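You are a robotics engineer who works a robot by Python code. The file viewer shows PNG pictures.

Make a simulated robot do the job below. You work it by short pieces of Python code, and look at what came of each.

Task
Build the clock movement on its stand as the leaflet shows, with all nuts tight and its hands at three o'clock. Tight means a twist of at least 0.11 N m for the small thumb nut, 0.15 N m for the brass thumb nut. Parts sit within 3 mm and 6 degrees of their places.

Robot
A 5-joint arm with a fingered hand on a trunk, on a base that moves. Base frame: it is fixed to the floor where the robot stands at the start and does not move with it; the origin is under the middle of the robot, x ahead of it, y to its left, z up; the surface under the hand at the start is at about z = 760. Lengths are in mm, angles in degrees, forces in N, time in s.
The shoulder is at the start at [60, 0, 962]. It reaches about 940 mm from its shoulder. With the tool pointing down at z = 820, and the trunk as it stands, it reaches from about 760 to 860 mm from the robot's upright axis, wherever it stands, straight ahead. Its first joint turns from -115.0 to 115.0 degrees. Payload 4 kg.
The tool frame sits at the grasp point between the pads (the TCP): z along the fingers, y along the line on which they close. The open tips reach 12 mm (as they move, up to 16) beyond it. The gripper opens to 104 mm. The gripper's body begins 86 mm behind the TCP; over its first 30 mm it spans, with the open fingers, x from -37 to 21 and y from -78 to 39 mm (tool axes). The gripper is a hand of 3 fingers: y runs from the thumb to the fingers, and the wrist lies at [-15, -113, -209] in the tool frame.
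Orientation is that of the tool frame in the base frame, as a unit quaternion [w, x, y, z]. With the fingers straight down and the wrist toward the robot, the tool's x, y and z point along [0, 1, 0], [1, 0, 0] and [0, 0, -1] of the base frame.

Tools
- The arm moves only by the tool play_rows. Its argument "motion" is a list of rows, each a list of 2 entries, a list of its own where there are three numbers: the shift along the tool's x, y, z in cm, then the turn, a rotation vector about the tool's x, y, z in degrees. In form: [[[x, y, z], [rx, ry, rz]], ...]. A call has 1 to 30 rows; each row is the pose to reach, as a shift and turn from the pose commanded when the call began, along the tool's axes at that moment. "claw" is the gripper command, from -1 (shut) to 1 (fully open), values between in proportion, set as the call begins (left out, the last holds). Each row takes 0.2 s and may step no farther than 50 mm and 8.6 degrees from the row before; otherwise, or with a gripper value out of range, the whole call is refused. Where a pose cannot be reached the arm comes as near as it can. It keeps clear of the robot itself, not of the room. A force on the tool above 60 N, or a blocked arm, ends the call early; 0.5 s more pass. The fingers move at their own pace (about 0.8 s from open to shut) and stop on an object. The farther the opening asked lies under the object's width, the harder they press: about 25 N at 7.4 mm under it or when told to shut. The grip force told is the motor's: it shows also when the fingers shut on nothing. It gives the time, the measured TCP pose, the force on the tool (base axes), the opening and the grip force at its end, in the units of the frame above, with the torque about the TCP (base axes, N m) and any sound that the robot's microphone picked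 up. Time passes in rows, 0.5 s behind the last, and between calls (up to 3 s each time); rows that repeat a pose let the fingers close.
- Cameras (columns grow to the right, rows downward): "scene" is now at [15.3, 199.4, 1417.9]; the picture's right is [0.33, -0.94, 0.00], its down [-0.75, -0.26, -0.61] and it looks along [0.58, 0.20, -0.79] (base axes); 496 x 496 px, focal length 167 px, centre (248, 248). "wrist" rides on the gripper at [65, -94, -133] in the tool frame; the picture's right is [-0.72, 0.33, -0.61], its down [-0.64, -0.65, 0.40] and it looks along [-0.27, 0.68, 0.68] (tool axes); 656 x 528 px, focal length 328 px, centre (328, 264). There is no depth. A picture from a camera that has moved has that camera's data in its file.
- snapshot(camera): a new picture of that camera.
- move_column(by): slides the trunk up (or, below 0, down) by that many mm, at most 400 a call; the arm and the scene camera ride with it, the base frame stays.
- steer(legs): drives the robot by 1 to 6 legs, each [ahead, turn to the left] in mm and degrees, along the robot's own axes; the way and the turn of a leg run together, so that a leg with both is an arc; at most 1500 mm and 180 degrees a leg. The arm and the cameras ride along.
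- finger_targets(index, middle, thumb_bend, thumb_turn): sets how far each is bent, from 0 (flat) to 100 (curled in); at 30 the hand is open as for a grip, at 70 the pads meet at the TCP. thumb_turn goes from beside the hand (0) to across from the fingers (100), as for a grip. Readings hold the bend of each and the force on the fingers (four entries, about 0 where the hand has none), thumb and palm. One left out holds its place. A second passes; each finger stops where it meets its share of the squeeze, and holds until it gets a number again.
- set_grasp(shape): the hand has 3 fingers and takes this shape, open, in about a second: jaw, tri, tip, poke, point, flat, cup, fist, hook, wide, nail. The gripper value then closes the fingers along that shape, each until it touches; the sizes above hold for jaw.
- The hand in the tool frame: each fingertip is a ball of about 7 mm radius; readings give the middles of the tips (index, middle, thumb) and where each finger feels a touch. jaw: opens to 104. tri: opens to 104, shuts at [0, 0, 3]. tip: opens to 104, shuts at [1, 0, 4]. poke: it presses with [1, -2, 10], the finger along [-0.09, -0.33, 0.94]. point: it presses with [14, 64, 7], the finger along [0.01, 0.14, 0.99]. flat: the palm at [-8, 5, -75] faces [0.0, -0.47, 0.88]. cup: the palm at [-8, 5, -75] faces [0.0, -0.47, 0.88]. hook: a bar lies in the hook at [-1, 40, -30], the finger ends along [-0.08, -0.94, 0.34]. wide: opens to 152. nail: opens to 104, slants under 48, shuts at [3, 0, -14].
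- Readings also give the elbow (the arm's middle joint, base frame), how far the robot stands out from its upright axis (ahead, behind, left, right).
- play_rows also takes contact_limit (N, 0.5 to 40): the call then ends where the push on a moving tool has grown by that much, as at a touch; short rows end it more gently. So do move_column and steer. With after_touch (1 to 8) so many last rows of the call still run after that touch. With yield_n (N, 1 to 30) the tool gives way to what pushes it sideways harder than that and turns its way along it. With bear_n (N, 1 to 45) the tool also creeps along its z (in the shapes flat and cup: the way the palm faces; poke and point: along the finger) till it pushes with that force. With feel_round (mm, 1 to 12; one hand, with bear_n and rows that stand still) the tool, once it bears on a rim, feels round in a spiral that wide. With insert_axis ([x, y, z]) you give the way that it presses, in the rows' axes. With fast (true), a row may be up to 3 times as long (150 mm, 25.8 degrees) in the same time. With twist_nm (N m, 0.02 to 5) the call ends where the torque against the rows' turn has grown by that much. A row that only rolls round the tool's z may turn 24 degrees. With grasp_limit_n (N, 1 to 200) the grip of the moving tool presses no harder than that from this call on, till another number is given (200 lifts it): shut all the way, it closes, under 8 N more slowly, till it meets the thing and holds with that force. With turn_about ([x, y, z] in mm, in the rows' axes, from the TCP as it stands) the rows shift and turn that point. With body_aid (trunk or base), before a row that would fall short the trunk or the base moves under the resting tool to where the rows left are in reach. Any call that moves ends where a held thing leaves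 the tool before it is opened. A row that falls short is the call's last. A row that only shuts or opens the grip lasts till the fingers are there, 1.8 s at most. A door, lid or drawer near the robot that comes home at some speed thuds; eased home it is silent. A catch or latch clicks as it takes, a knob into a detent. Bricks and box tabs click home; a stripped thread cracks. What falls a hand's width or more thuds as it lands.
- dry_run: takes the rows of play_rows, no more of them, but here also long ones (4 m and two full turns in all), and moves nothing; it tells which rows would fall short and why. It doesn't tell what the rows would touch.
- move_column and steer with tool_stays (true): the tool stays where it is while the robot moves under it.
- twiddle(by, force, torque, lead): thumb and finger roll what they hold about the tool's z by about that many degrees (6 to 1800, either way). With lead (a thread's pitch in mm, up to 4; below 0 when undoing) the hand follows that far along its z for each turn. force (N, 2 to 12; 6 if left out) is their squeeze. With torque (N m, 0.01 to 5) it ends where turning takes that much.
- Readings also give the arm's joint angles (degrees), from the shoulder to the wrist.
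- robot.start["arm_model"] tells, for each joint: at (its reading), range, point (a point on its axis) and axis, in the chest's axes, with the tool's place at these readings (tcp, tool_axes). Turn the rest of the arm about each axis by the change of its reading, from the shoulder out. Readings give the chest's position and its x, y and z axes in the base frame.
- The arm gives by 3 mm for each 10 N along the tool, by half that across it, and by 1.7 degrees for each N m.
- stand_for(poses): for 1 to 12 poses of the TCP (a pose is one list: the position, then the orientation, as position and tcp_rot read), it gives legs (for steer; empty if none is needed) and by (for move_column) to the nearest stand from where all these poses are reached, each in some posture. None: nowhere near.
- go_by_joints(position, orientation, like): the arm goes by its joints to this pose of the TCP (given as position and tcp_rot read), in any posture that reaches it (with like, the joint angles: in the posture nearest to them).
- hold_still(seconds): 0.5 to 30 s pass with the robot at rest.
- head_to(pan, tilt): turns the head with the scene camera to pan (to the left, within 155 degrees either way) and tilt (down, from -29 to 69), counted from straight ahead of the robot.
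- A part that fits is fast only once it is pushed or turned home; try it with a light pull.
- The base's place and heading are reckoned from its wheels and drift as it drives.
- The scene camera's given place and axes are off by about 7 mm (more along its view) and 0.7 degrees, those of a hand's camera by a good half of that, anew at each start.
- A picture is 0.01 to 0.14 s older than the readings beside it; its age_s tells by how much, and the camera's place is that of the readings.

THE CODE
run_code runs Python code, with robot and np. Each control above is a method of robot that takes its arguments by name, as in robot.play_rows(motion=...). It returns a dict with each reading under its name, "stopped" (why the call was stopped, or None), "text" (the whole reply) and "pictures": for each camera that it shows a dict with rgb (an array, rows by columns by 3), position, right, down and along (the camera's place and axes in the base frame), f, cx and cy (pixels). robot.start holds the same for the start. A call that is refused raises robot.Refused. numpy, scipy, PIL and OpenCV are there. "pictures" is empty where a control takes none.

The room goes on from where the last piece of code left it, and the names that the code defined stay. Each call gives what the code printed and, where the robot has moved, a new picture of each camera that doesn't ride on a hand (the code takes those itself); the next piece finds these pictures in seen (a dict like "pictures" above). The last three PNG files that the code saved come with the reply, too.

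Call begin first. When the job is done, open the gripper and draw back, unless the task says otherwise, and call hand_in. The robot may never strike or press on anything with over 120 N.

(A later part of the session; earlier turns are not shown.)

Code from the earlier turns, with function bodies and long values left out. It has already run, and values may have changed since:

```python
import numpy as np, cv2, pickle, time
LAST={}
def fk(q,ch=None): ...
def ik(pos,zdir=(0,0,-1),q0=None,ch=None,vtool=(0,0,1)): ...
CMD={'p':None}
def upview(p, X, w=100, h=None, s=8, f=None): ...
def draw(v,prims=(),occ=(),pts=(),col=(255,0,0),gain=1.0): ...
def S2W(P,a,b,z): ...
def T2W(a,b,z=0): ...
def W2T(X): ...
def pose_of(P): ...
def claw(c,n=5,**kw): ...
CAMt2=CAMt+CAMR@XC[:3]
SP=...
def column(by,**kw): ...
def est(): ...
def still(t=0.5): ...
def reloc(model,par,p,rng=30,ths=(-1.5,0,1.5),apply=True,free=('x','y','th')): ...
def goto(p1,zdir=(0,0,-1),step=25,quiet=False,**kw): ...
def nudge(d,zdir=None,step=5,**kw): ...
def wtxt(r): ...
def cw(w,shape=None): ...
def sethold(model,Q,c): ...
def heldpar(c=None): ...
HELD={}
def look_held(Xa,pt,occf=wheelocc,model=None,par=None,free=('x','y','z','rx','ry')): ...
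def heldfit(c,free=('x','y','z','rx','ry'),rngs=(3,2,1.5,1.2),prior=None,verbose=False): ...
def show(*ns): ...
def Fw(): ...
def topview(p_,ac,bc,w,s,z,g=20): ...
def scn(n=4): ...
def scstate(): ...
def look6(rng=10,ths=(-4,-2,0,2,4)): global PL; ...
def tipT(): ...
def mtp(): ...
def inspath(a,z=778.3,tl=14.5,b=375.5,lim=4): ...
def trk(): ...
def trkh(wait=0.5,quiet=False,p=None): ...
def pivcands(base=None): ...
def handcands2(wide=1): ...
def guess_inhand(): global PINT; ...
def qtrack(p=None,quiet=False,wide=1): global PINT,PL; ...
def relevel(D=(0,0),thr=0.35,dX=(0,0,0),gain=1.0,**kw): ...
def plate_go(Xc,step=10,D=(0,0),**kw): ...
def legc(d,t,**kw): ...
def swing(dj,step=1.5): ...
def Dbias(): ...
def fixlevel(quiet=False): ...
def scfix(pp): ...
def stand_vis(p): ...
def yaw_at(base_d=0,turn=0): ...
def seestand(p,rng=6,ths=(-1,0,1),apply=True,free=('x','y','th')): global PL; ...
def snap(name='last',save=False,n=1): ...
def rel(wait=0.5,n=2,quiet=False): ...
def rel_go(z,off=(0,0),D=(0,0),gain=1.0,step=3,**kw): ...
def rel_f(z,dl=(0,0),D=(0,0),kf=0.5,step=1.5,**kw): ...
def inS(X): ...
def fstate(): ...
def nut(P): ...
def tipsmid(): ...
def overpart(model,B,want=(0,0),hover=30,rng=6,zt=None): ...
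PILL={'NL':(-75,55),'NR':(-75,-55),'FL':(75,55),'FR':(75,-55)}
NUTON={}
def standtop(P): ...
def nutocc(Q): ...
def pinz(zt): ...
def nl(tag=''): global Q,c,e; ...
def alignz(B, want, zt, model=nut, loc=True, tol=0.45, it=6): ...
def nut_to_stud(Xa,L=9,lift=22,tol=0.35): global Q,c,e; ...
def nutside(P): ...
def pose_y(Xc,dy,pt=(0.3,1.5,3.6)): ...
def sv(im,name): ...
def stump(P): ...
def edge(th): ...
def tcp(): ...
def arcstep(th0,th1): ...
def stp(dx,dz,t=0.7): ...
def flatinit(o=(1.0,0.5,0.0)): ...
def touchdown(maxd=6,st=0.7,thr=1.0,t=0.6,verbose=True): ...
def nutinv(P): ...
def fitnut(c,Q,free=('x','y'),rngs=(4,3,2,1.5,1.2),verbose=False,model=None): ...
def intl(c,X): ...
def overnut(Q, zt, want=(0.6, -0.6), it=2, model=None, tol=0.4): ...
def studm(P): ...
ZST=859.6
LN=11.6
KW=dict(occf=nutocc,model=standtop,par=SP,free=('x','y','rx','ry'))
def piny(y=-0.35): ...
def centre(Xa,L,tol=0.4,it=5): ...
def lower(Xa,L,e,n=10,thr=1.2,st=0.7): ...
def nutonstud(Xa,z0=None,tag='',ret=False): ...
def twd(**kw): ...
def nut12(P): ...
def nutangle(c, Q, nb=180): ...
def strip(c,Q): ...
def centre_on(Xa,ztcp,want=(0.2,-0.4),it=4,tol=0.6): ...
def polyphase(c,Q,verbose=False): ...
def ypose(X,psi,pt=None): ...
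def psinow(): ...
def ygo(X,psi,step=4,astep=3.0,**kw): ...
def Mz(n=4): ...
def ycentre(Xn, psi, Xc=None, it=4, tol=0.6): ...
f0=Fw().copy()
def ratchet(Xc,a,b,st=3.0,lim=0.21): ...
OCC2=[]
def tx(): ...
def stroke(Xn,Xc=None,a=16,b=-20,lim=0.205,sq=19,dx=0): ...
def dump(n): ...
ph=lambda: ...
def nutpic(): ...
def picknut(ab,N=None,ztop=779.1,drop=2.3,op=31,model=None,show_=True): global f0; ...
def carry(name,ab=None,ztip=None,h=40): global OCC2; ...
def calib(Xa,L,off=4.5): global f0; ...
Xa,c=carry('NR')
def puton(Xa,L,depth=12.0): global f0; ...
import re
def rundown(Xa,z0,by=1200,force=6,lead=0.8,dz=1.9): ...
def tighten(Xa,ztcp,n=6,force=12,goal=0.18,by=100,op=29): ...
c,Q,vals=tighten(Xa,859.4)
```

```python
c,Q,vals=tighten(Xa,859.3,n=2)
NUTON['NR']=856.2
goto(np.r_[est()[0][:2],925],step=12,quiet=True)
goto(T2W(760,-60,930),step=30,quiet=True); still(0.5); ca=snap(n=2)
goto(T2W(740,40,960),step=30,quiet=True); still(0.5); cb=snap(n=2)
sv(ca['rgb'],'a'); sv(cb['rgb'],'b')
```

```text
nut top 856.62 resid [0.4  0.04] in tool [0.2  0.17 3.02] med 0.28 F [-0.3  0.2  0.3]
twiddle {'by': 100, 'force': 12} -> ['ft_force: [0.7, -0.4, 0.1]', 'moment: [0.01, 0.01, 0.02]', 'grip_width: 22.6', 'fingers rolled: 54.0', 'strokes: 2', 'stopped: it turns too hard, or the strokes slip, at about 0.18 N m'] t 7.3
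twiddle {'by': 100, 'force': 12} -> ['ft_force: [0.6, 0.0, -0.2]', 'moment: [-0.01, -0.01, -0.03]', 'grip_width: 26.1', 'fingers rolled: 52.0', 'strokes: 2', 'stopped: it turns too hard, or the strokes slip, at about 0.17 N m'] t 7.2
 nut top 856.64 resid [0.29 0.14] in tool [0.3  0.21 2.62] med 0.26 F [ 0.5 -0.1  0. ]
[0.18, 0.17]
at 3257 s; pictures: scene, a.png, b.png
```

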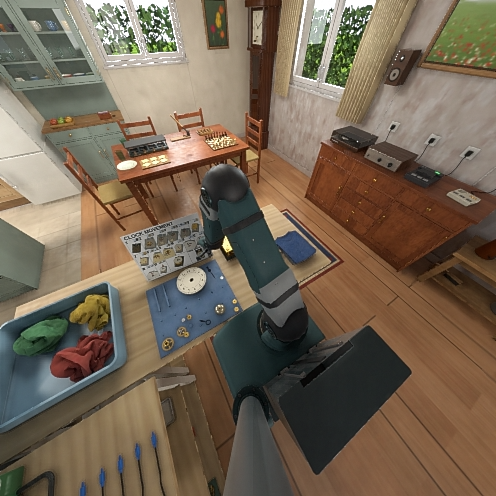

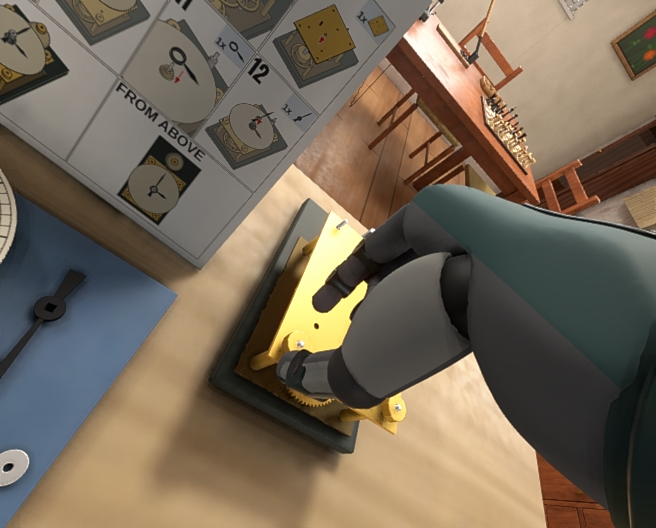

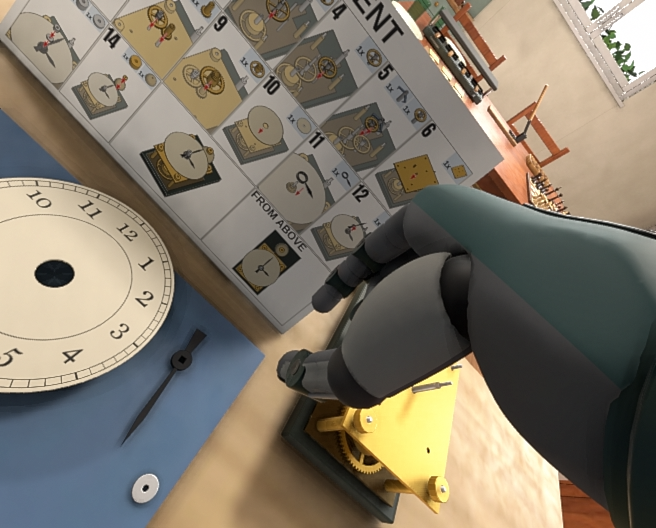

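```python
def ray(p,u,v):
    d=p['along']+p['right']*(u-p['cx'])/p['f']+p['down']*(v-p['cy'])/p['f']; return d/np.linalg.norm(d)
n_=np.cross(ray(ca,200,268),ray(ca,432,0))
def hit(u,v):
    d=ray(cb,u,v); t=((ca['position']-cb['position'])@n_)/(d@n_); return W2T(cb['position']+t*d)
print(hit(281,333),hit(503,160))
for nm in ('FL','FR'):
    X=S2W(SP,*PILL[nm],860); q,e=ik(X); P,R=fk(q); print(nm,q.round(1),e,W2T(X),'cam',W2T(P+R@CAMt2))
X=S2W(SP,126.2,0,850); q,e=ik(X); P,R=fk(q); print(q.round(1),e,W2T(X),'cam',W2T(P+R@CAMt2))
for ab in ((494,16),(451,25)):
    X=T2W(*ab,781); q,e=ik(X); print(q.round(1),e)
    X=T2W(*ab,821); q,e=ik(X); print(q.round(1),e)
    X=T2W(*ab,900); q,e=ik(X); print(q.round(1),e)
```

```text
[846.    -2.19 762.6 ] [ 986.3    -8.24 1023.83]
FL [ 5.7 71.  70.5  1.6 -0. ] 0.012156744958624502 [936.14 -88.72 860.  ] cam [848.96 -16.39 993.01]
FR [14.5 73.6 64.4  5.   0. ] 0.012156744958831397 [ 937.39 -198.71  860.  ] cam [ 862.28 -113.91  993.01]
[ 9.4 82.9 46.1 14.1 -0. ] 0.01215674495877694 [ 987.96 -143.14  850.  ] cam [905.68 -65.28 983.01]
[ -8.3  76.8 142.3 -76.1  -0. ] 0.012156744958672458
[ -8.3  69.7 147.  -73.6  -0. ] 7.742542038070291
[ -8.9  52.6 147.  -52.4  -0.7] 65.93956780995606
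[-12.3  82.2 145.4 -84.5  -0. ] 0.012156744958482534
[-12.5  77.9 147.  -82.1   0.1] 27.35228170887103
[-13.3  60.3 147.  -59.8  -0.7] 93.63342195141966
at 3257 s; pictures: none, as the robot has not moved
```

```python
show('column')
goto(T2W(620,30,900),step=30,quiet=True)
column(130); CMD['p']=None
for ab in ((494,16),(451,25)):
    for z in (781,821,860):
        X=T2W(*ab,z); q,e=ik(X); print(ab,z,q.round(1),round(e,2))
print(W2T(est()[0]))
```

```text
## column (by, **kw) r=upd(robot.move_column(*(),**{'by',float(by)}+kw)); CMD['p']=None; print('chest',r['chest position'],r['stopped']); return r 

chest [223.6, 166.4, 1377.8] None
(494, 16) 781 [ -8.3  98.1 119.7 -74.8   0. ] 0.01
(494, 16) 821 [ -8.3  92.  127.2 -76.1   0. ] 0.01
(494, 16) 860 [ -8.3  85.8 134.  -76.8   0. ] 0.01
(451, 25) 781 [-12.3 102.1 122.2 -81.2   0. ] 0.01
(451, 25) 821 [-12.3  96.4 129.7 -83.1   0. ] 0.01
(451, 25) 860 [-12.3  90.6 136.8 -84.4   0. ] 0.01
[ 620.79   30.6  1030.49]
at 3260 s; pictures: scene
```

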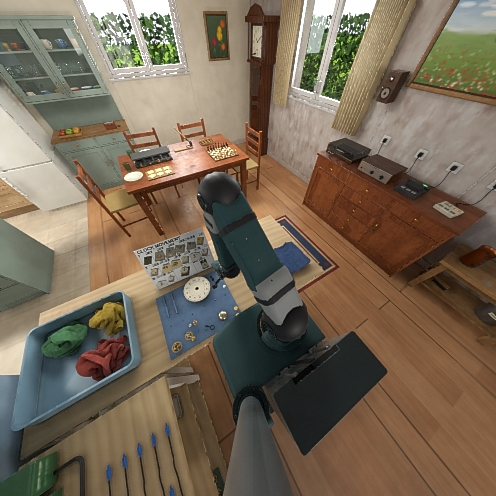

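```python
goto(T2W(560,25,880),step=30)
goto(T2W(494,16,840),step=25); still(0.5)
c=snap(n=2); sv(topview(c,490,40,160,5,779),'b')
Q,c=picknut((494,16),op=28)
sv(draw(upview(c,pose_of(Q)[0],70,60,10),*nut(Q)),'a')
```

```text
t3262 T [555.9  25.1 879.4] yaw 8.4 z [-0.007, -0.001, -1.0] F [-0.2, 0.3, -0.6] M [-0.05, -0.03, -0.01] w 28.8 gf 0.0 stop None {}
t3264 T [494.5  13.2 841.3] yaw 8.2 z [-0.006, -0.005, -1.0] F [-0.4, 0.1, 0.0] M [0.01, -0.01, -0.02] w 28.8 gf 0.0 stop None {}
  in tool [ 1.71  0.48 41.79] n 56 med 0.22
  in tool [-0.39  0.81 11.48] n 52 med 0.27
  in tool [ 0.12 -0.   12.53] n 53 med 0.28
touch True 782.2396594473863 [-0.12 -0.67  2.23] [[2.9, 22.4, 11.5], None, None]
  in tool [0.57 0.74 1.79] [ 0.1 -0.3  1.7]
STOPPED stopped in row 1: the held thing left the tool; the commanded pose is now the measured one
  in tool [0.21 0.35 1.43] [-0.9 -0.1  1.6]
['ft_force: [1.4, 0.7, 2.4]', 'mean force: [0.7, 1.28, 3.22]', 'moment: [0.05, -0.08, 0.0]', 'grip_width: 11.6', 'grip_force: 5.4', 'shape: tip', 'bend: [62.0, 99.0, 65.0, 100.0]', 'finger forces: [9.3, 0.0, 0.0, 0.0, 6.3, 0.0]', 'fingertips: [[-0.3, 14.6, 5.6], [-9.0, -3.6, -55.8], [-0.1, -15.6, 5.0]]', 'touch: [[0.4, 11.9, 7.0], -, [0.3, -10.1, 3.6]]']
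touch mid [0.96 0.42 4.51] 9.6
n 44 med 0.42 x=443.56(0.11) y=213.00(0.11) rx=-1.16(1.35) ry=3.71(0.92)
[ 0.79 -0.97  1.85] [-0.02  0.06 -1.  ]
at 3286 s; pictures: scene, b.png, a.png
```

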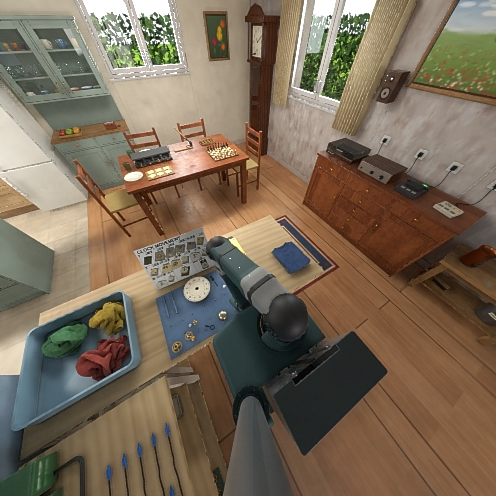

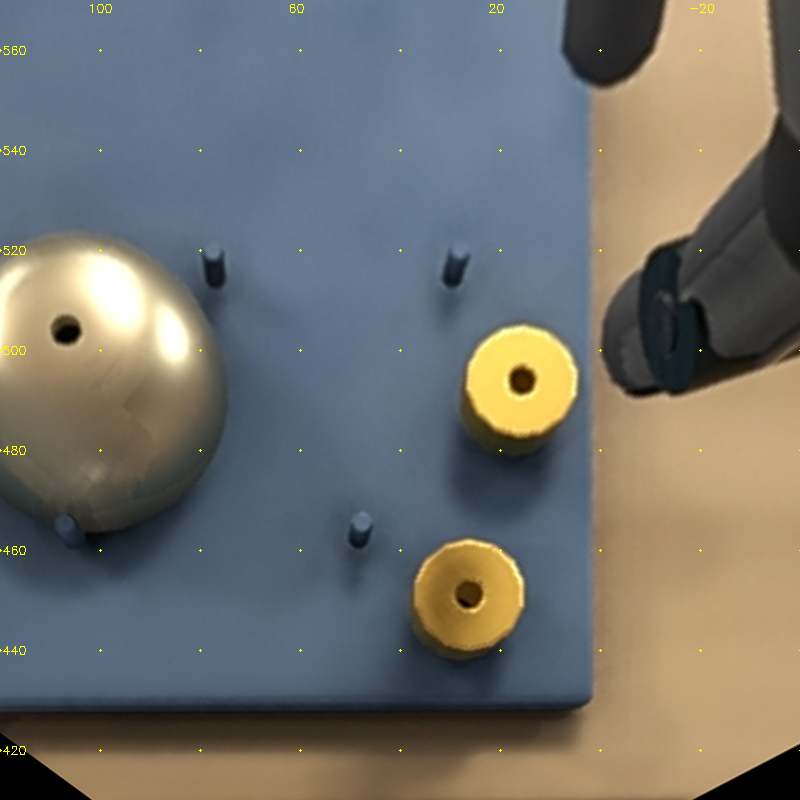

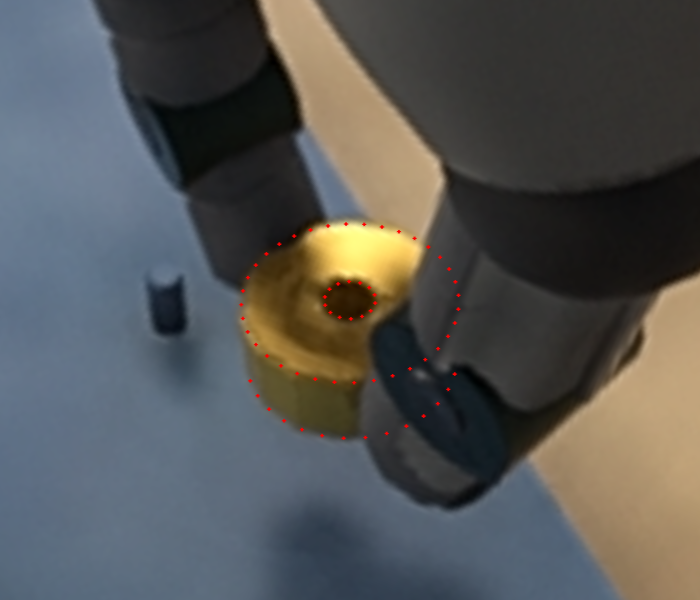

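```python
goto(T2W(520,15,860),step=20,quiet=True); goto(T2W(640,-10,1045),step=30,quiet=True)
column(-130); still(0.5); print(W2T(est()[0]),wtxt(LAST))
c=snap(n=2); Q=heldfit(c,('x','y','rx','ry'),verbose=True); print(HELD['o'],HELD['R'][:,2])
goto(T2W(780,-200,935),step=30,quiet=True)
def carry(name,ab=None,ztip=None,zc=935):
    a,b=ab or PILL[name]; Xa=S2W(SP,a,b,ztip or ZST)
    goto(np.r_[est()[0][:2],zc],step=20,quiet=True)
    goto(np.r_[Xa[:2],zc],step=35,quiet=True)
    goto(np.r_[Xa[:2],Xa[2]+45],step=15,quiet=True,contact_limit=4); still(0.6)
    global OCC2
    c=snap(n=3); OCC2=nutocc(heldpar(c)); reloc(standtop,SP,c,rng=6,ths=(0,),free=('x','y')); CMD['p']=None; OCC2=[]
    return Xa,c
Xa,c=carry('FR')
sv(draw(upview(c,Xa,200,160,4.5),*standtop(SP),pts=[Xa]),'a')
```

```text
chest [222.6, 165.6, 1248.5] None
[640.2   -9.63 914.3 ] ['ft_force: [-0.3, 1.2, 0.0]', 'mean force: [-0.34, 0.01, -0.3]', 'moment: [0.03, 0.02, 0.04]', 'grip_width: 11.3', 'grip_force: 5.1', 'shape: tip', 'bend: [62.0, 100.0, 64.0, 100.0]', 'finger forces: [6.6, 0.0, 0.0, 0.0, 6.6, 0.0]', 'fingertips: [[1.3, 15.7, 4.1], [-9.4, -2.3, -57.1], [0.3, -16.0, 3.4]]', 'touch: [[0.2, 9.5, 4.0], -, [1.1, -10.7, 2.9]]']
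n 44 med 0.30 x=588.64(0.12) y=248.50(0.09) rx=-0.75(1.18) ry=3.57(1.02)
[ 0.87 -1.22  1.85] [-0.01  0.06 -1.  ]
n 139 med 0.41 x=847.04(0.04) y=213.79(0.05)
shift [ 0.13 -0.46  0.  ] 0.00
at 3298 s; pictures: scene, a.png
```

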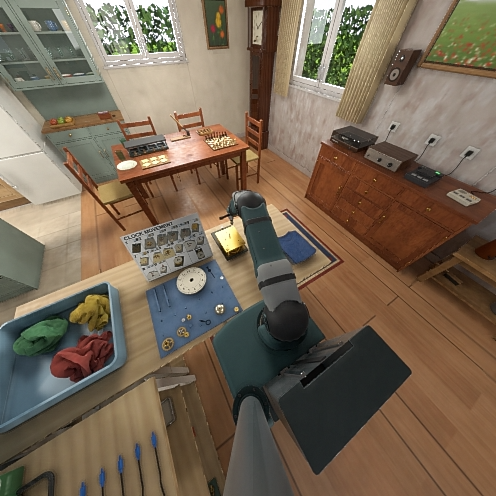

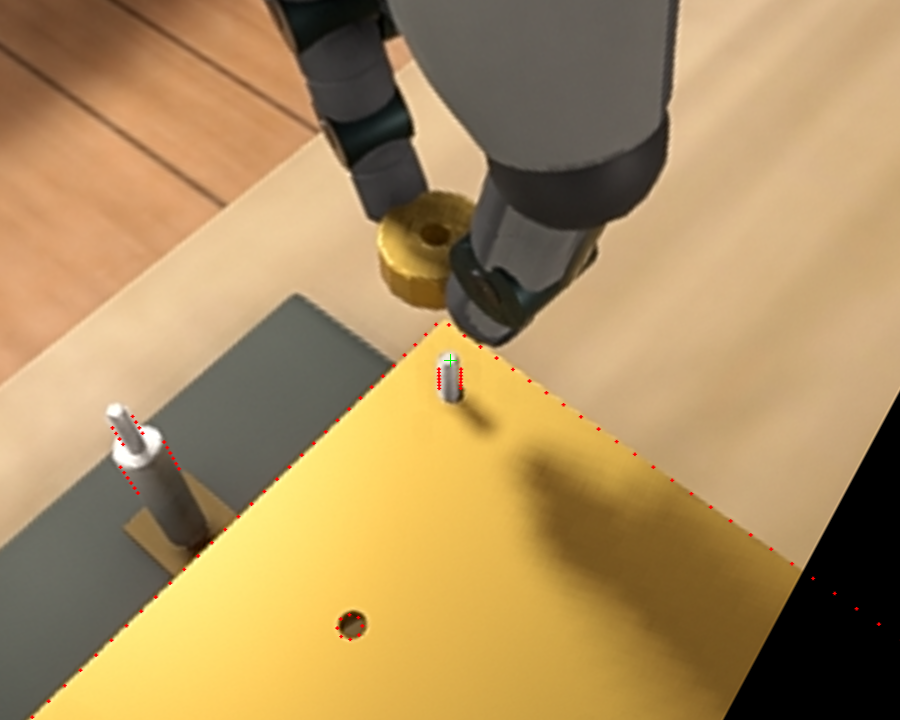

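```python
calib(Xa,LN)
c=snap(n=2); sv(draw(upview(c,Xa,70,60,10),*nut(heldpar(c)),pts=[Xa]),'a')
```

```text
off(T) [-1.76 -0.35  4.77] tilt(T) [ 2.94 -0.08] th -47.3 held [ 1.37 -1.09  1.85] loc [-0.02  0.06  0.21] 108 med 0.29
 off(T) [-0.6   0.64  4.01] tilt(T) [2.78 0.2 ] th -47.2 held [ 1.37 -1.11  1.85] loc [ 0.01  0.17 -0.38] 114 med 0.22
 off(T) [-0.16 -0.08  4.21] tilt(T) [2.47 0.21] th -47.3 held [ 1.37 -1.14  1.85] loc [ 0.07 -0.13  0.46] 104 med 0.20
 off(T) [-0.62 -0.84  3.04] tilt(T) [2.82 0.23] th -47.3 held [ 1.37 -1.12  1.85] loc [ 0.15 -0.29 -0.13] 106 med 0.24
   F [ 0.2   0.14 -0.06]
 off(T) [-0.59 -0.83  3.04] tilt(T) [2.75 0.18] th -47.3 held [ 1.36 -1.12  1.85] loc [ 0.16 -0.28 -0.13] 107 med 0.23
   F [-0.22 -0.81 -0.3 ]
 off(T) [ 0.06 -0.76  1.55] tilt(T) [2.82 0.11] th -47.1 held [ 1.37 -1.04  1.85] loc [0.09 0.01 0.  ] 108 med 0.22
   F [-0.4  -0.22  0.13]
 off(T) [-0.66  0.35  1.73] tilt(T) [2.85 0.6 ] th -47.2 held [ 1.37 -1.03  1.85] loc [ 0.17 -0.1  -0.16] 108 med 0.19
   F [-0.19 -0.47  0.53]
 off(T) [-0.31  0.23  1.28] tilt(T) [ 2.56 -0.33] th -47.2 held [ 1.18 -0.63  1.85] loc [ 0.1  -0.15 -0.13] 109 med 0.20
   F [ 0.16 -0.24  1.8 ]
contact at 1.2795760954188609 0.5768201185994897 1.7315164303287247 -> 1.7315164303287247
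 off(T) [0.55 0.17 2.11] tilt(T) [2.27 0.03] th -47.2 held [ 1.43 -1.1   1.85] loc [ 0.76 -0.13 -0.05] 107 med 0.19
slid up -0.0996707217040875
[0.63 0.09 3.58]
at 3312 s; pictures: scene, a.png
```

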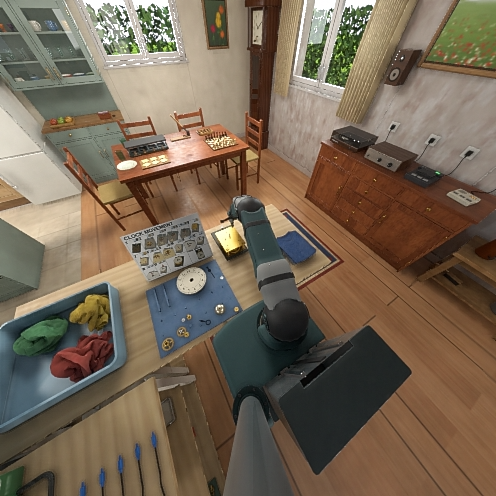

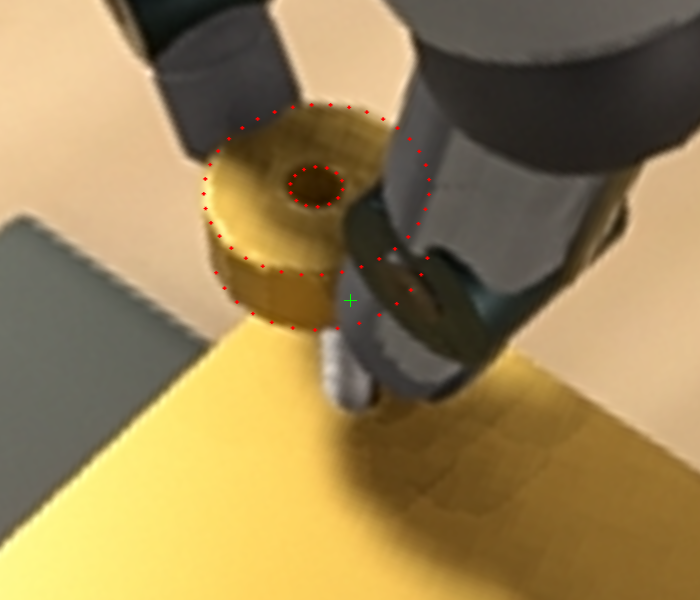

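```python
pinz(3.4); nudge([0,0,1.5],step=2)
c,Q,e=puton(Xa,LN)
sv(draw(upview(c,Xa,50,50,12),*nut(Q),pts=[Xa]),'a')
```

```text
off(T) [ 5.67 -2.02  2.38] tilt(T) [1.38 0.17] th -47.2 held [ 0.84 -0.01  3.4 ] loc [ 0.74 -0.24  0.23] 105 med 0.14
 off(T) [ 0.77 -0.36  2.24] tilt(T) [1.05 0.03] th -47.3 held [ 0.83 -0.05  3.4 ] loc [-0.25  0.02  0.01] 111 med 0.13
 off(T) [0.   0.07 3.26] tilt(T) [0.57 0.08] th -47.3 held [ 0.81 -0.08  3.4 ] loc [ 0.43 -0.1   0.58] 112 med 0.11
 off(T) [0.09 0.08 1.95] tilt(T) [ 0.63 -0.09] th -47.2 held [ 0.83 -0.05  3.4 ] loc [-0.19 -0.29  0.22] 116 med 0.14
   F [0.22 0.1  0.07]
 off(T) [0.01 0.11 1.86] tilt(T) [ 0.85 -0.01] th -47.3 held [ 0.82 -0.07  3.4 ] loc [-0.2  -0.26  0.12] 110 med 0.12
   F [ 0.06 -0.09 -0.3 ]
 off(T) [0.09 0.1  1.84] tilt(T) [ 0.54 -0.04] th -47.2 held [ 0.82 -0.07  3.4 ] loc [-0.2  -0.29  0.09] 110 med 0.15
   F [ 0.48  0.12 -0.56]
 off(T) [0.14 0.09 0.05] tilt(T) [ 0.74 -0.02] th -47.3 held [ 0.83 -0.04  3.4 ] loc [-0.12  0.29 -0.42] 105 med 0.11
   F [ 0.05 -0.21  0.14]
 off(T) [-0.41  0.42 -1.17] tilt(T) [1.19 0.4 ] th -47.2 held [0.87 0.09 3.4 ] loc [-0.04  0.09 -0.15] 106 med 0.15
   F [ 0.57 -0.31  0.09]
 off(T) [-0.65  0.47 -1.33] tilt(T) [1.67 0.56] th -47.3 held [0.88 0.04 3.4 ] loc [0.34 0.42 0.45] 109 med 0.15
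   F [ 0.06  0.26 -0.19]
 off(T) [-0.23  0.56 -2.84] tilt(T) [1.57 0.27] th -47.2 held [0.89 0.04 3.4 ] loc [-0.    0.69 -0.16] 114 med 0.15
   F [ 0.32  0.34 -0.09]
 off(T) [ 0.2   0.3  -4.22] tilt(T) [ 1.37 -0.05] th -47.3 held [0.9  0.03 3.4 ] loc [0.04 0.66 0.06] 101 med 0.13
   F [-0.1   0.08  0.  ]
 off(T) [ 0.47  0.21 -6.42] tilt(T) [1.36 0.02] th -47.2 held [0.93 0.07 3.4 ] loc [-0.25  0.45  0.65] 105 med 0.20
   F [-0.04  0.13 -0.37]
 off(T) [-0.57 -0.33 -8.24] tilt(T) [ 1.84 -0.97] th -47.3 held [1.03 0.18 3.4 ] loc [-0.06 -0.04  0.39] 103 med 0.23
   F [ 0.35  0.47 -0.42]
 off(T) [ -0.66  -0.28 -10.48] tilt(T) [ 4.67 -0.64] th -47.2 held [1.2  0.42 3.4 ] loc [0.24 0.13 0.41] 107 med 0.30
   F [-0.05  0.34 -0.36]
 off(T) [ -0.48   0.03 -12.08] tilt(T) [2.36 0.43] th -47.2 held [ 0.98 -0.26  3.4 ] loc [ 0.02 -0.08  0.78] 100 med 0.29
   F [-0.8  -0.89  0.31]
 off(T) [  0.28  -0.36 -12.77] tilt(T) [0.44 0.5 ] th -47.3 held [0.82 0.24 3.4 ] loc [0.34 0.46 0.43] 99 med 0.23
   F [ 0.16 -0.49  1.54]
at 3335 s; pictures: scene, a.png
```

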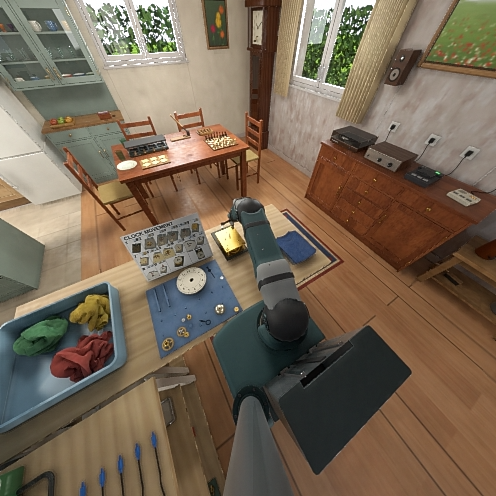

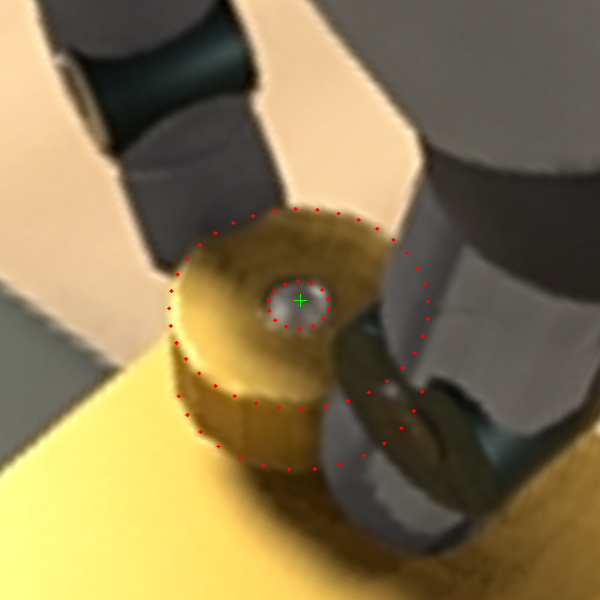

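```python
c,Q=rundown(Xa,858.6)
c,Q,vals=tighten(Xa,859.4,n=8)
sv(draw(upview(c,Xa,50,50,12),*nut(Q),pts=[Xa]),'a')
```

```text
nut top 858.98 resid [0.09 0.06] in tool [ 0.77 -0.22  2.42] med 0.23 F [0.1 0.  0.3]
 nut top 858.84 resid [0.13 0.09] in tool [0.37 0.76 1.46] med 0.28 F [0.4 0.3 0.1]
 nut top 859.43 resid [0.07 0.02] in tool [-0.15 -0.69  1.99] med 0.26 F [-0.2 -0.1  0.2]
 nut top 859.06 resid [0.13 0.07] in tool [ 1.1  -1.47  1.86] med 0.23 F [0.4 0.2 0.1]
twiddle {'by': 1200, 'force': 6, 'torque': 0.05, 'lead': 0.8} -> ['ft_force: [0.5, -0.9, 0.7]', 'moment: [0.02, -0.02, 0.01]', 'grip_width: 37.8', 'fingers rolled: 951.0', 'strokes: 23', 'stopped: it turns too hard, or the strokes slip, at about 0.03 N m'] t 76.5
 nut top 856.14 resid [0.49 0.29] in tool [-15.09   1.62   4.41] med 0.23 F [ 0.5 -0.1  0.2]
 nut top 855.68 resid [0.79 0.07] in tool [-15.08   1.61   4.83] med 0.24 F [-0.2 -0.  -0.1]
 nut top 856.58 resid [0.11 0.06] in tool [ 0.38 -1.05  2.01] med 0.22 F [0.1 0.4 0.3]
 nut top 856.59 resid [0.07 0.02] in tool [ 0.44 -0.95  2.79] med 0.25 F [-0.4  0.2 -0.3]
twiddle {'by': 100, 'force': 12} -> ['ft_force: [0.2, 0.2, 0.5]', 'moment: [0.03, 0.03, -0.03]', 'grip_width: 24.1', 'fingers rolled: 64.0', 'strokes: 2', 'stopped: it turns too hard, or the strokes slip, at about 0.12 N m'] t 7.3
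twiddle {'by': 100, 'force': 12} -> ['ft_force: [-0.3, 0.0, -0.1]', 'moment: [0.02, 0.03, 0.0]', 'grip_width: 21.6', 'fingers rolled: 59.0', 'strokes: 2', 'stopped: it turns too hard, or the strokes slip, at about 0.18 N m'] t 6.9
 nut top 856.43 resid [0.13 0.04] in tool [-0.12 -0.67  3.15] med 0.22 F [ 0.2 -0.2 -0.2]
twiddle {'by': 100, 'force': 12} -> ['ft_force: [0.6, 0.1, -0.3]', 'moment: [0.01, 0.02, 0.03]', 'grip_width: 25.8', 'fingers rolled: 50.0', 'strokes: 2', 'stopped: it turns too hard, or the strokes slip, at about 0.19 N m'] t 7.0
 nut top 856.49 resid [0.13 0.07] in tool [-0.02 -0.66  3.12] med 0.23 F [0.  0.2 0.3]
[0.12, 0.18, 0.19]
at 3447 s; pictures: scene, a.png
```

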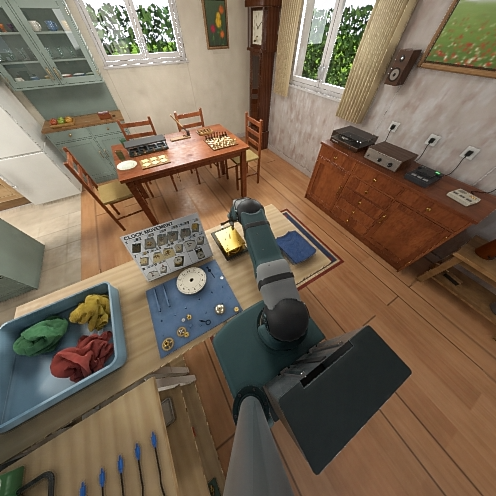

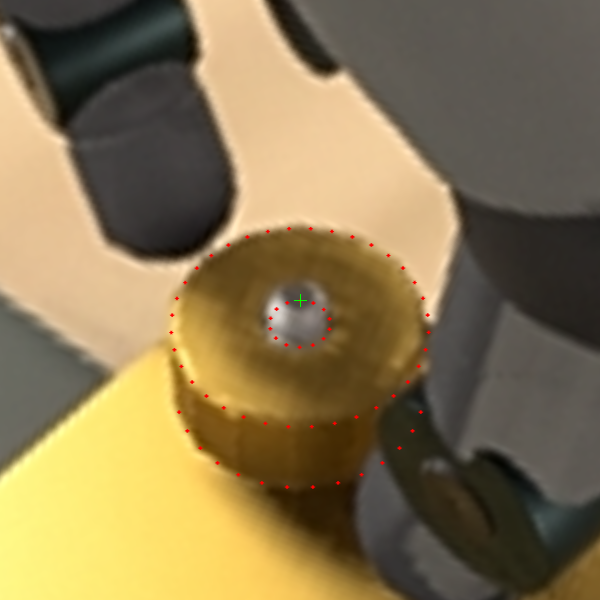

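```python
def rundown(Xa,z0,by=1200,force=6,lead=0.8,dz=1.9,op=28):
    claw(cw(op),4); nutonstud.z=z0
    c,Q,o=centre_on(Xa,z0+dz)
    for k in range(3):
        r=twd(by=by,force=force,lead=lead)
        still(0.5); c,Q,o=nutonstud(Xa)
        if r['stopped']: break
        by=400
    return c,Q
c,Q,vals=tighten(Xa,859.4,n=3,goal=0.3)
NUTON['FR']=856.2
goto(np.r_[est()[0][:2],935],step=12,quiet=True)
goto(T2W(780,-200,935),step=30,quiet=True)
goto(T2W(620,20,915),step=35,quiet=True)
column(130)
goto(T2W(520,25,880),step=30,quiet=True)
Q,c=picknut((451,25),op=29)
sv(draw(upview(c,pose_of(Q)[0],70,60,10),*nut(Q)),'a')
```

```text
nut top 856.47 resid [0.1  0.07] in tool [-0.08 -0.65  3.13] med 0.26 F [ 0.5  0.3 -0.1]
twiddle {'by': 100, 'force': 12} -> ['ft_force: [0.1, 0.3, 0.3]', 'moment: [0.02, -0.01, -0.01]', 'grip_width: 27.1', 'fingers rolled: 52.0', 'strokes: 2', 'stopped: it turns too hard, or the strokes slip, at about 0.17 N m'] t 7.3
twiddle {'by': 100, 'force': 12} -> ['ft_force: [0.3, -1.0, -0.8]', 'moment: [0.03, 0.0, 0.03]', 'grip_width: 28.5', 'fingers rolled: 53.0', 'strokes: 2', 'stopped: it turns too hard, or the strokes slip, at about 0.17 N m'] t 7.3
 nut top 856.50 resid [0.13 0.07] in tool [-0.01 -0.65  3.11] med 0.19 F [-0.2 -0.   0.1]
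twiddle {'by': 100, 'force': 12} -> ['ft_force: [-1.1, -0.1, 1.1]', 'moment: [-0.02, -0.02, 0.02]', 'grip_width: 23.6', 'fingers rolled: 53.0', 'strokes: 2', 'stopped: it turns too hard, or the strokes slip, at about 0.17 N m'] t 7.3
 nut top 856.53 resid [0.16 0.11] in tool [-0.04 -0.69  3.08] med 0.19 F [ 0.1  0.  -0.4]
[0.17, 0.17, 0.17]
chest [222.1, 166.0, 1377.8] None
  in tool [ 1.96  0.62 40.22] n 55 med 0.22
  in tool [-1.01  0.43 13.89] n 49 med 0.28
  in tool [ 0.86 -0.36 12.25] n 48 med 0.30
touch True 782.2801500421111 [-0.17 -0.51  3.11] [[3.1, 22.6, 12.9], None, None]
  in tool [ 0.84 -0.65  2.28] [-0.4  0.   0.3]
['ft_force: [0.3, 0.6, 1.4]', 'mean force: [-0.47, 0.27, 0.89]', 'moment: [0.02, -0.02, -0.04]', 'grip_width: 16.9', 'grip_force: 3.3', 'shape: tip', 'bend: [63.0, 97.0, 63.0, 100.0]', 'finger forces: [4.5, 0.0, 0.0, 0.1, 3.1, 0.0]', 'fingertips: [[0.4, 16.0, 3.6], [-9.2, -3.9, -54.4], [0.2, -15.6, 3.4]]', 'touch: [[0.6, 11.9, 6.3], -, [1.9, -10.3, 3.2]]']
touch mid [1.03 0.33 3.46] 16.7
n 47 med 0.22 x=403.76(0.10) y=206.08(0.09) rx=-1.36(1.23) ry=1.11(0.88)
[1.45 0.93 2.33] [ 0.01  0.03 -1.  ]
at 3504 s; pictures: scene, a.png
```

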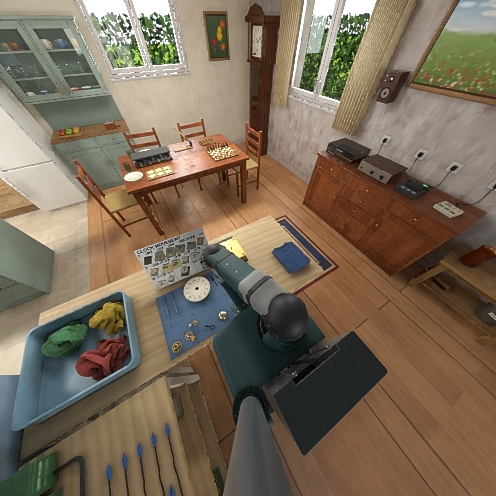

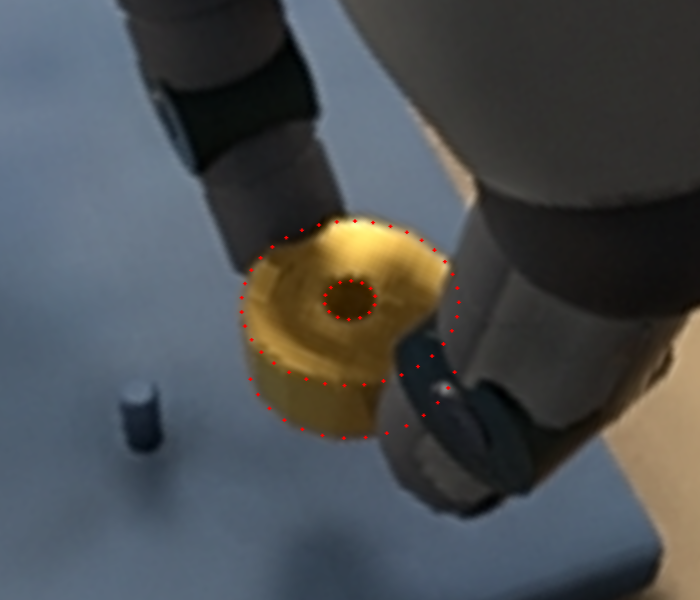

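```python
goto(T2W(520,15,860),step=15,quiet=True); goto(T2W(640,-10,1045),step=25,quiet=True)
column(-130); still(0.5); print(W2T(est()[0]),wtxt(LAST))
c=snap(n=2); Q=heldfit(c,('x','y','rx','ry'),verbose=True); print(HELD['o'],HELD['R'][:,2])
goto(T2W(780,-90,935),step=25,quiet=True)
Xa,c=carry('FL')
sv(draw(upview(c,Xa,200,160,4.5),*standtop(SP),pts=[Xa]),'a')
Q=heldfit(c,('x','y','rx','ry'),verbose=True); print(HELD['o'],HELD['R'][:,2])
```

```text
chest [222.9, 165.8, 1249.6] None
[639.17 -12.19 918.51] ['ft_force: [0.0, -0.1, 0.0]', 'mean force: [-0.19, 0.22, -0.16]', 'moment: [-0.02, 0.0, 0.03]', 'grip_width: 16.2', 'grip_force: 2.8', 'shape: tip', 'bend: [62.0, 97.0, 63.0, 100.0]', 'finger forces: [3.3, 0.0, 0.0, 0.0, 2.7, 0.1]', 'fingertips: [[0.4, 16.0, 3.6], [-9.1, -4.3, -52.8], [0.1, -15.6, 3.0]]', 'touch: [[0.8, 10.5, 3.3], -, [2.5, -9.5, 3.0]]']
n 45 med 0.22 x=590.30(0.11) y=247.75(0.09) rx=-3.06(1.19) ry=1.98(1.04)
[1.68 0.96 2.33] [ 0.03  0.05 -1.  ]
n 96 med 0.30 x=848.74(0.07) y=213.15(0.06)
shift [-1.16  0.81  0.  ] 0.00
n 45 med 0.29 x=891.18(0.10) y=298.06(0.09) rx=-0.82(1.14) ry=0.79(0.95)
[2.4  0.57 2.33] [ 0.01  0.02 -1.  ]
at 3516 s; pictures: scene, a.png
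```

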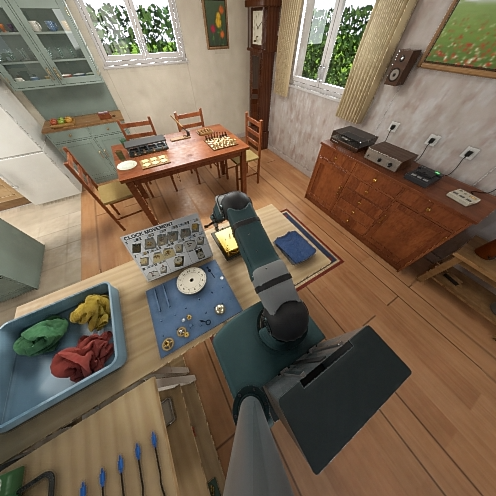

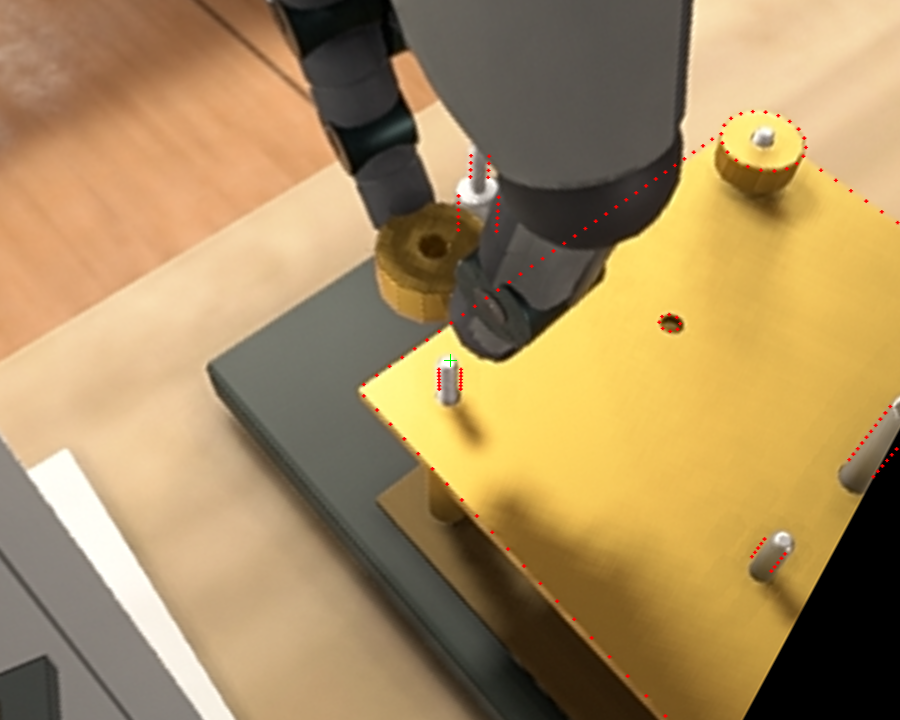

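```python
calib(Xa,LN)
nudge([0,0,1.0],step=2)
c,Q,e=puton(Xa,LN)
sv(draw(upview(c,Xa,50,50,12),*nut(Q),pts=[Xa]),'a')
```

```text
off(T) [ 1.12 -0.51  2.91] tilt(T) [ 0.34 -0.16] th -42.4 held [1.97 0.54 2.34] loc [0.77 0.18 0.74] 76 med 0.22
 off(T) [ 1.4  -0.25  3.88] tilt(T) [-0.34 -0.4 ] th -42.4 held [1.98 0.54 2.34] loc [0.66 0.37 0.44] 77 med 0.21
 off(T) [ 0.01 -0.73  3.56] tilt(T) [ 0.37 -0.39] th -42.5 held [1.96 0.53 2.34] loc [ 1.21  0.78 -0.03] 79 med 0.26
 off(T) [ 0.9  -0.96  2.77] tilt(T) [ 0.63 -0.2 ] th -42.4 held [1.99 0.55 2.34] loc [ 1.03  0.64 -0.06] 79 med 0.20
   F [-0.05  0.25  0.7 ]
contact at 2.7694460887084915 0.032425914464640715 3.5571148491126223 -> 2.8018720031731323
 off(T) [ 0.5  -0.28  5.89] tilt(T) [ 0.32 -0.04] th -42.4 held [2.01 0.54 2.34] loc [0.83 0.26 0.59] 79 med 0.23
slid up 0.021493091693026774
[0.74 2.48 5.12]
 off(T) [ 6.24 -1.4   3.88] tilt(T) [-0.89  0.09] th -42.5 held [0.93 2.42 5.12] loc [1.21 0.69 0.4 ] 81 med 0.33
 off(T) [ 0.38 -0.77  3.21] tilt(T) [-1.27  0.88] th -42.4 held [0.87 2.55 5.12] loc [ 1.1   0.7  -0.13] 85 med 0.28
 off(T) [-0.33 -0.1   4.01] tilt(T) [-1.82  0.38] th -42.4 held [0.87 2.53 5.12] loc [1.04 0.76 0.64] 82 med 0.27
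 off(T) [-0.48  0.15  3.53] tilt(T) [-0.97  0.15] th -42.4 held [0.94 2.48 5.12] loc [0.85 0.85 0.5 ] 85 med 0.21
   F [-0.13  0.14 -0.1 ]
 off(T) [-0.08 -0.34  2.35] tilt(T) [-1.49  0.4 ] th -42.4 held [0.89 2.53 5.12] loc [ 0.59 -0.    0.22] 79 med 0.28
   F [ 0.01  0.22 -0.01]
 off(T) [-0.61 -0.91  1.99] tilt(T) [-1.18  0.41] th -42.4 held [0.93 2.5  5.12] loc [0.67 0.33 0.05] 81 med 0.25
   F [-0.36  0.52  0.21]
 off(T) [0.23 0.01 1.9 ] tilt(T) [-1.28  0.69] th -42.4 held [0.9  2.53 5.12] loc [0.46 0.26 0.74] 84 med 0.27
   F [-0.11  0.42  0.13]
 off(T) [0.24 0.12 0.74] tilt(T) [-1.81  0.49] th -42.4 held [0.85 2.52 5.12] loc [0.47 0.29 1.02] 74 med 0.24
   F [0.24 0.37 0.38]
 off(T) [0.28 1.24 0.25] tilt(T) [-1.8   0.03] th -42.3 held [0.83 2.47 5.12] loc [0.29 0.6  0.85] 75 med 0.28
   F [0.16 0.04 0.46]
 off(T) [-0.06  0.15 -1.2 ] tilt(T) [-1.56  0.75] th -42.4 held [0.87 2.51 5.12] loc [0.3  0.2  0.15] 76 med 0.28
   F [-0.38  0.4   0.44]
 off(T) [-0.31 -0.09 -1.45] tilt(T) [-1.13  1.41] th -42.4 held [0.86 2.52 5.12] loc [0.4  0.65 0.65] 76 med 0.28
   F [0.14 0.25 0.48]
 off(T) [ 0.49 -0.34 -2.72] tilt(T) [-0.9   0.82] th -42.3 held [0.88 2.45 5.12] loc [ 0.03 -0.01  0.59] 76 med 0.26
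   F [-0.25  0.08  0.31]
 off(T) [ 2.22  0.02 -4.98] tilt(T) [1.27 1.77] th -42.4 held [1.17 3.63 5.11] loc [1.08 0.26 0.35] 73 med 0.26
   F [ 0.1  -0.08  0.04]
 off(T) [ 0.49  0.08 -6.69] tilt(T) [0.61 1.45] th -42.4 held [1.3  3.75 5.11] loc [0.59 0.37 1.13] 75 med 0.27
   F [ 0.94 -0.22  0.51]
 off(T) [ 0.76 -0.   -8.39] tilt(T) [-0.45  0.4 ] th -42.4 held [1.19 4.53 5.11] loc [ 0.14 -0.01  0.46] 80 med 0.23
   F [ 2.7  -0.24  1.09]
 off(T) [  0.51  -0.3  -10.31] tilt(T) [0.85 0.05] th -42.4 held [1.09 4.91 5.11] loc [0.37 0.32 0.75] 75 med 0.41
   F [ 3.55 -0.17  1.46]
at 3549 s; pictures: scene, a.png
```

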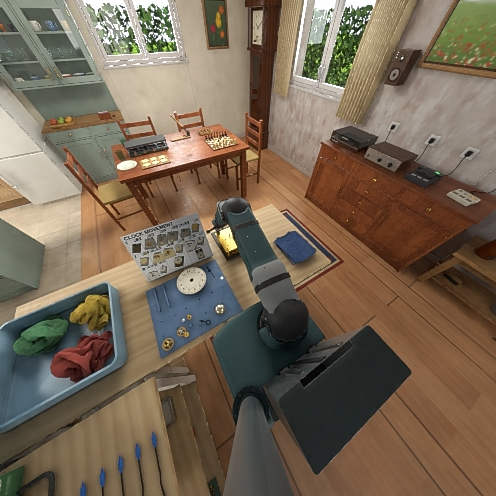

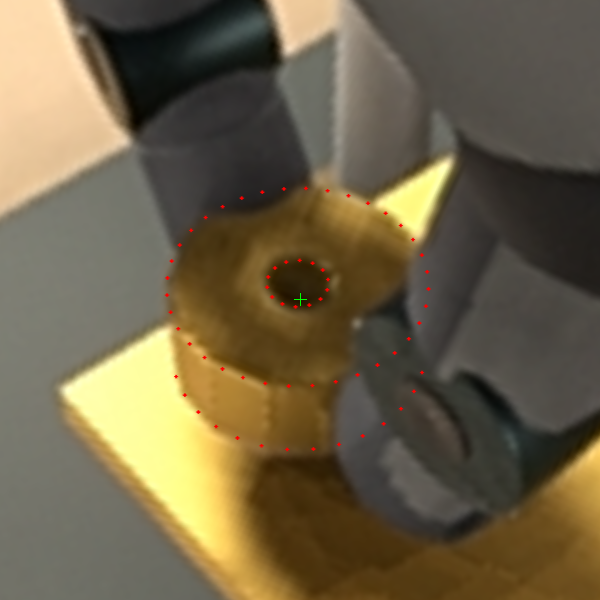

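```python
c,Q,o=nutonstud(Xa,863.5)
sethold(nut,Q,c); print(HELD['o'])
R=est()[1]
nudge(T2W(1.8,0,0),step=2); still(0.6); print(Fw())
c,Q,o=nutonstud(Xa); sethold(nut,Q,c)
for i in range(10):
    F=Fw(); nudge(T2W(0.2*F[0],0.2*F[1],-1.0),step=2); still(0.6); c,Q,o=nutonstud(Xa)
    if Q['z']<859.2 and Fw()[2]>0.9: break
sv(draw(upview(c,Xa,50,50,12),*nut(Q),pts=[Xa]),'a')
```

```text
nut top 861.56 resid [0.11 0.04] in tool [1.35 4.21 4.38] med 0.38 F [ 3.6 -0.4  1.1]
[1.35 4.21 4.38]
[ 1.55 -0.04 -0.1 ]
 nut top 861.19 resid [0.19 0.12] in tool [1.38 2.72 4.25] med 0.34 F [ 1.5 -0.  -0.1]
 nut top 861.02 resid [0.25 0.13] in tool [1.42 2.57 4.22] med 0.25 F [ 1.2 -0.3  0.1]
 nut top 860.33 resid [-0.36 -0.17] in tool [3.23 0.8  2.06] med 0.30 F [ 1.1 -0.5 -0.3]
 nut top 857.97 resid [0.46 0.55] in tool [1.64 1.06 3.85] med 0.26 F [ 0.7 -1.1 -0.7]
 nut top 857.94 resid [0.55 0.49] in tool [1.77 0.78 3.49] med 0.31 F [-0.3 -0.9  0.4]
 nut top 857.78 resid [0.7  0.47] in tool [1.73 0.76 3.25] med 0.33 F [-0.  -0.3  1.5]
at 3556 s; pictures: scene, a.png
```

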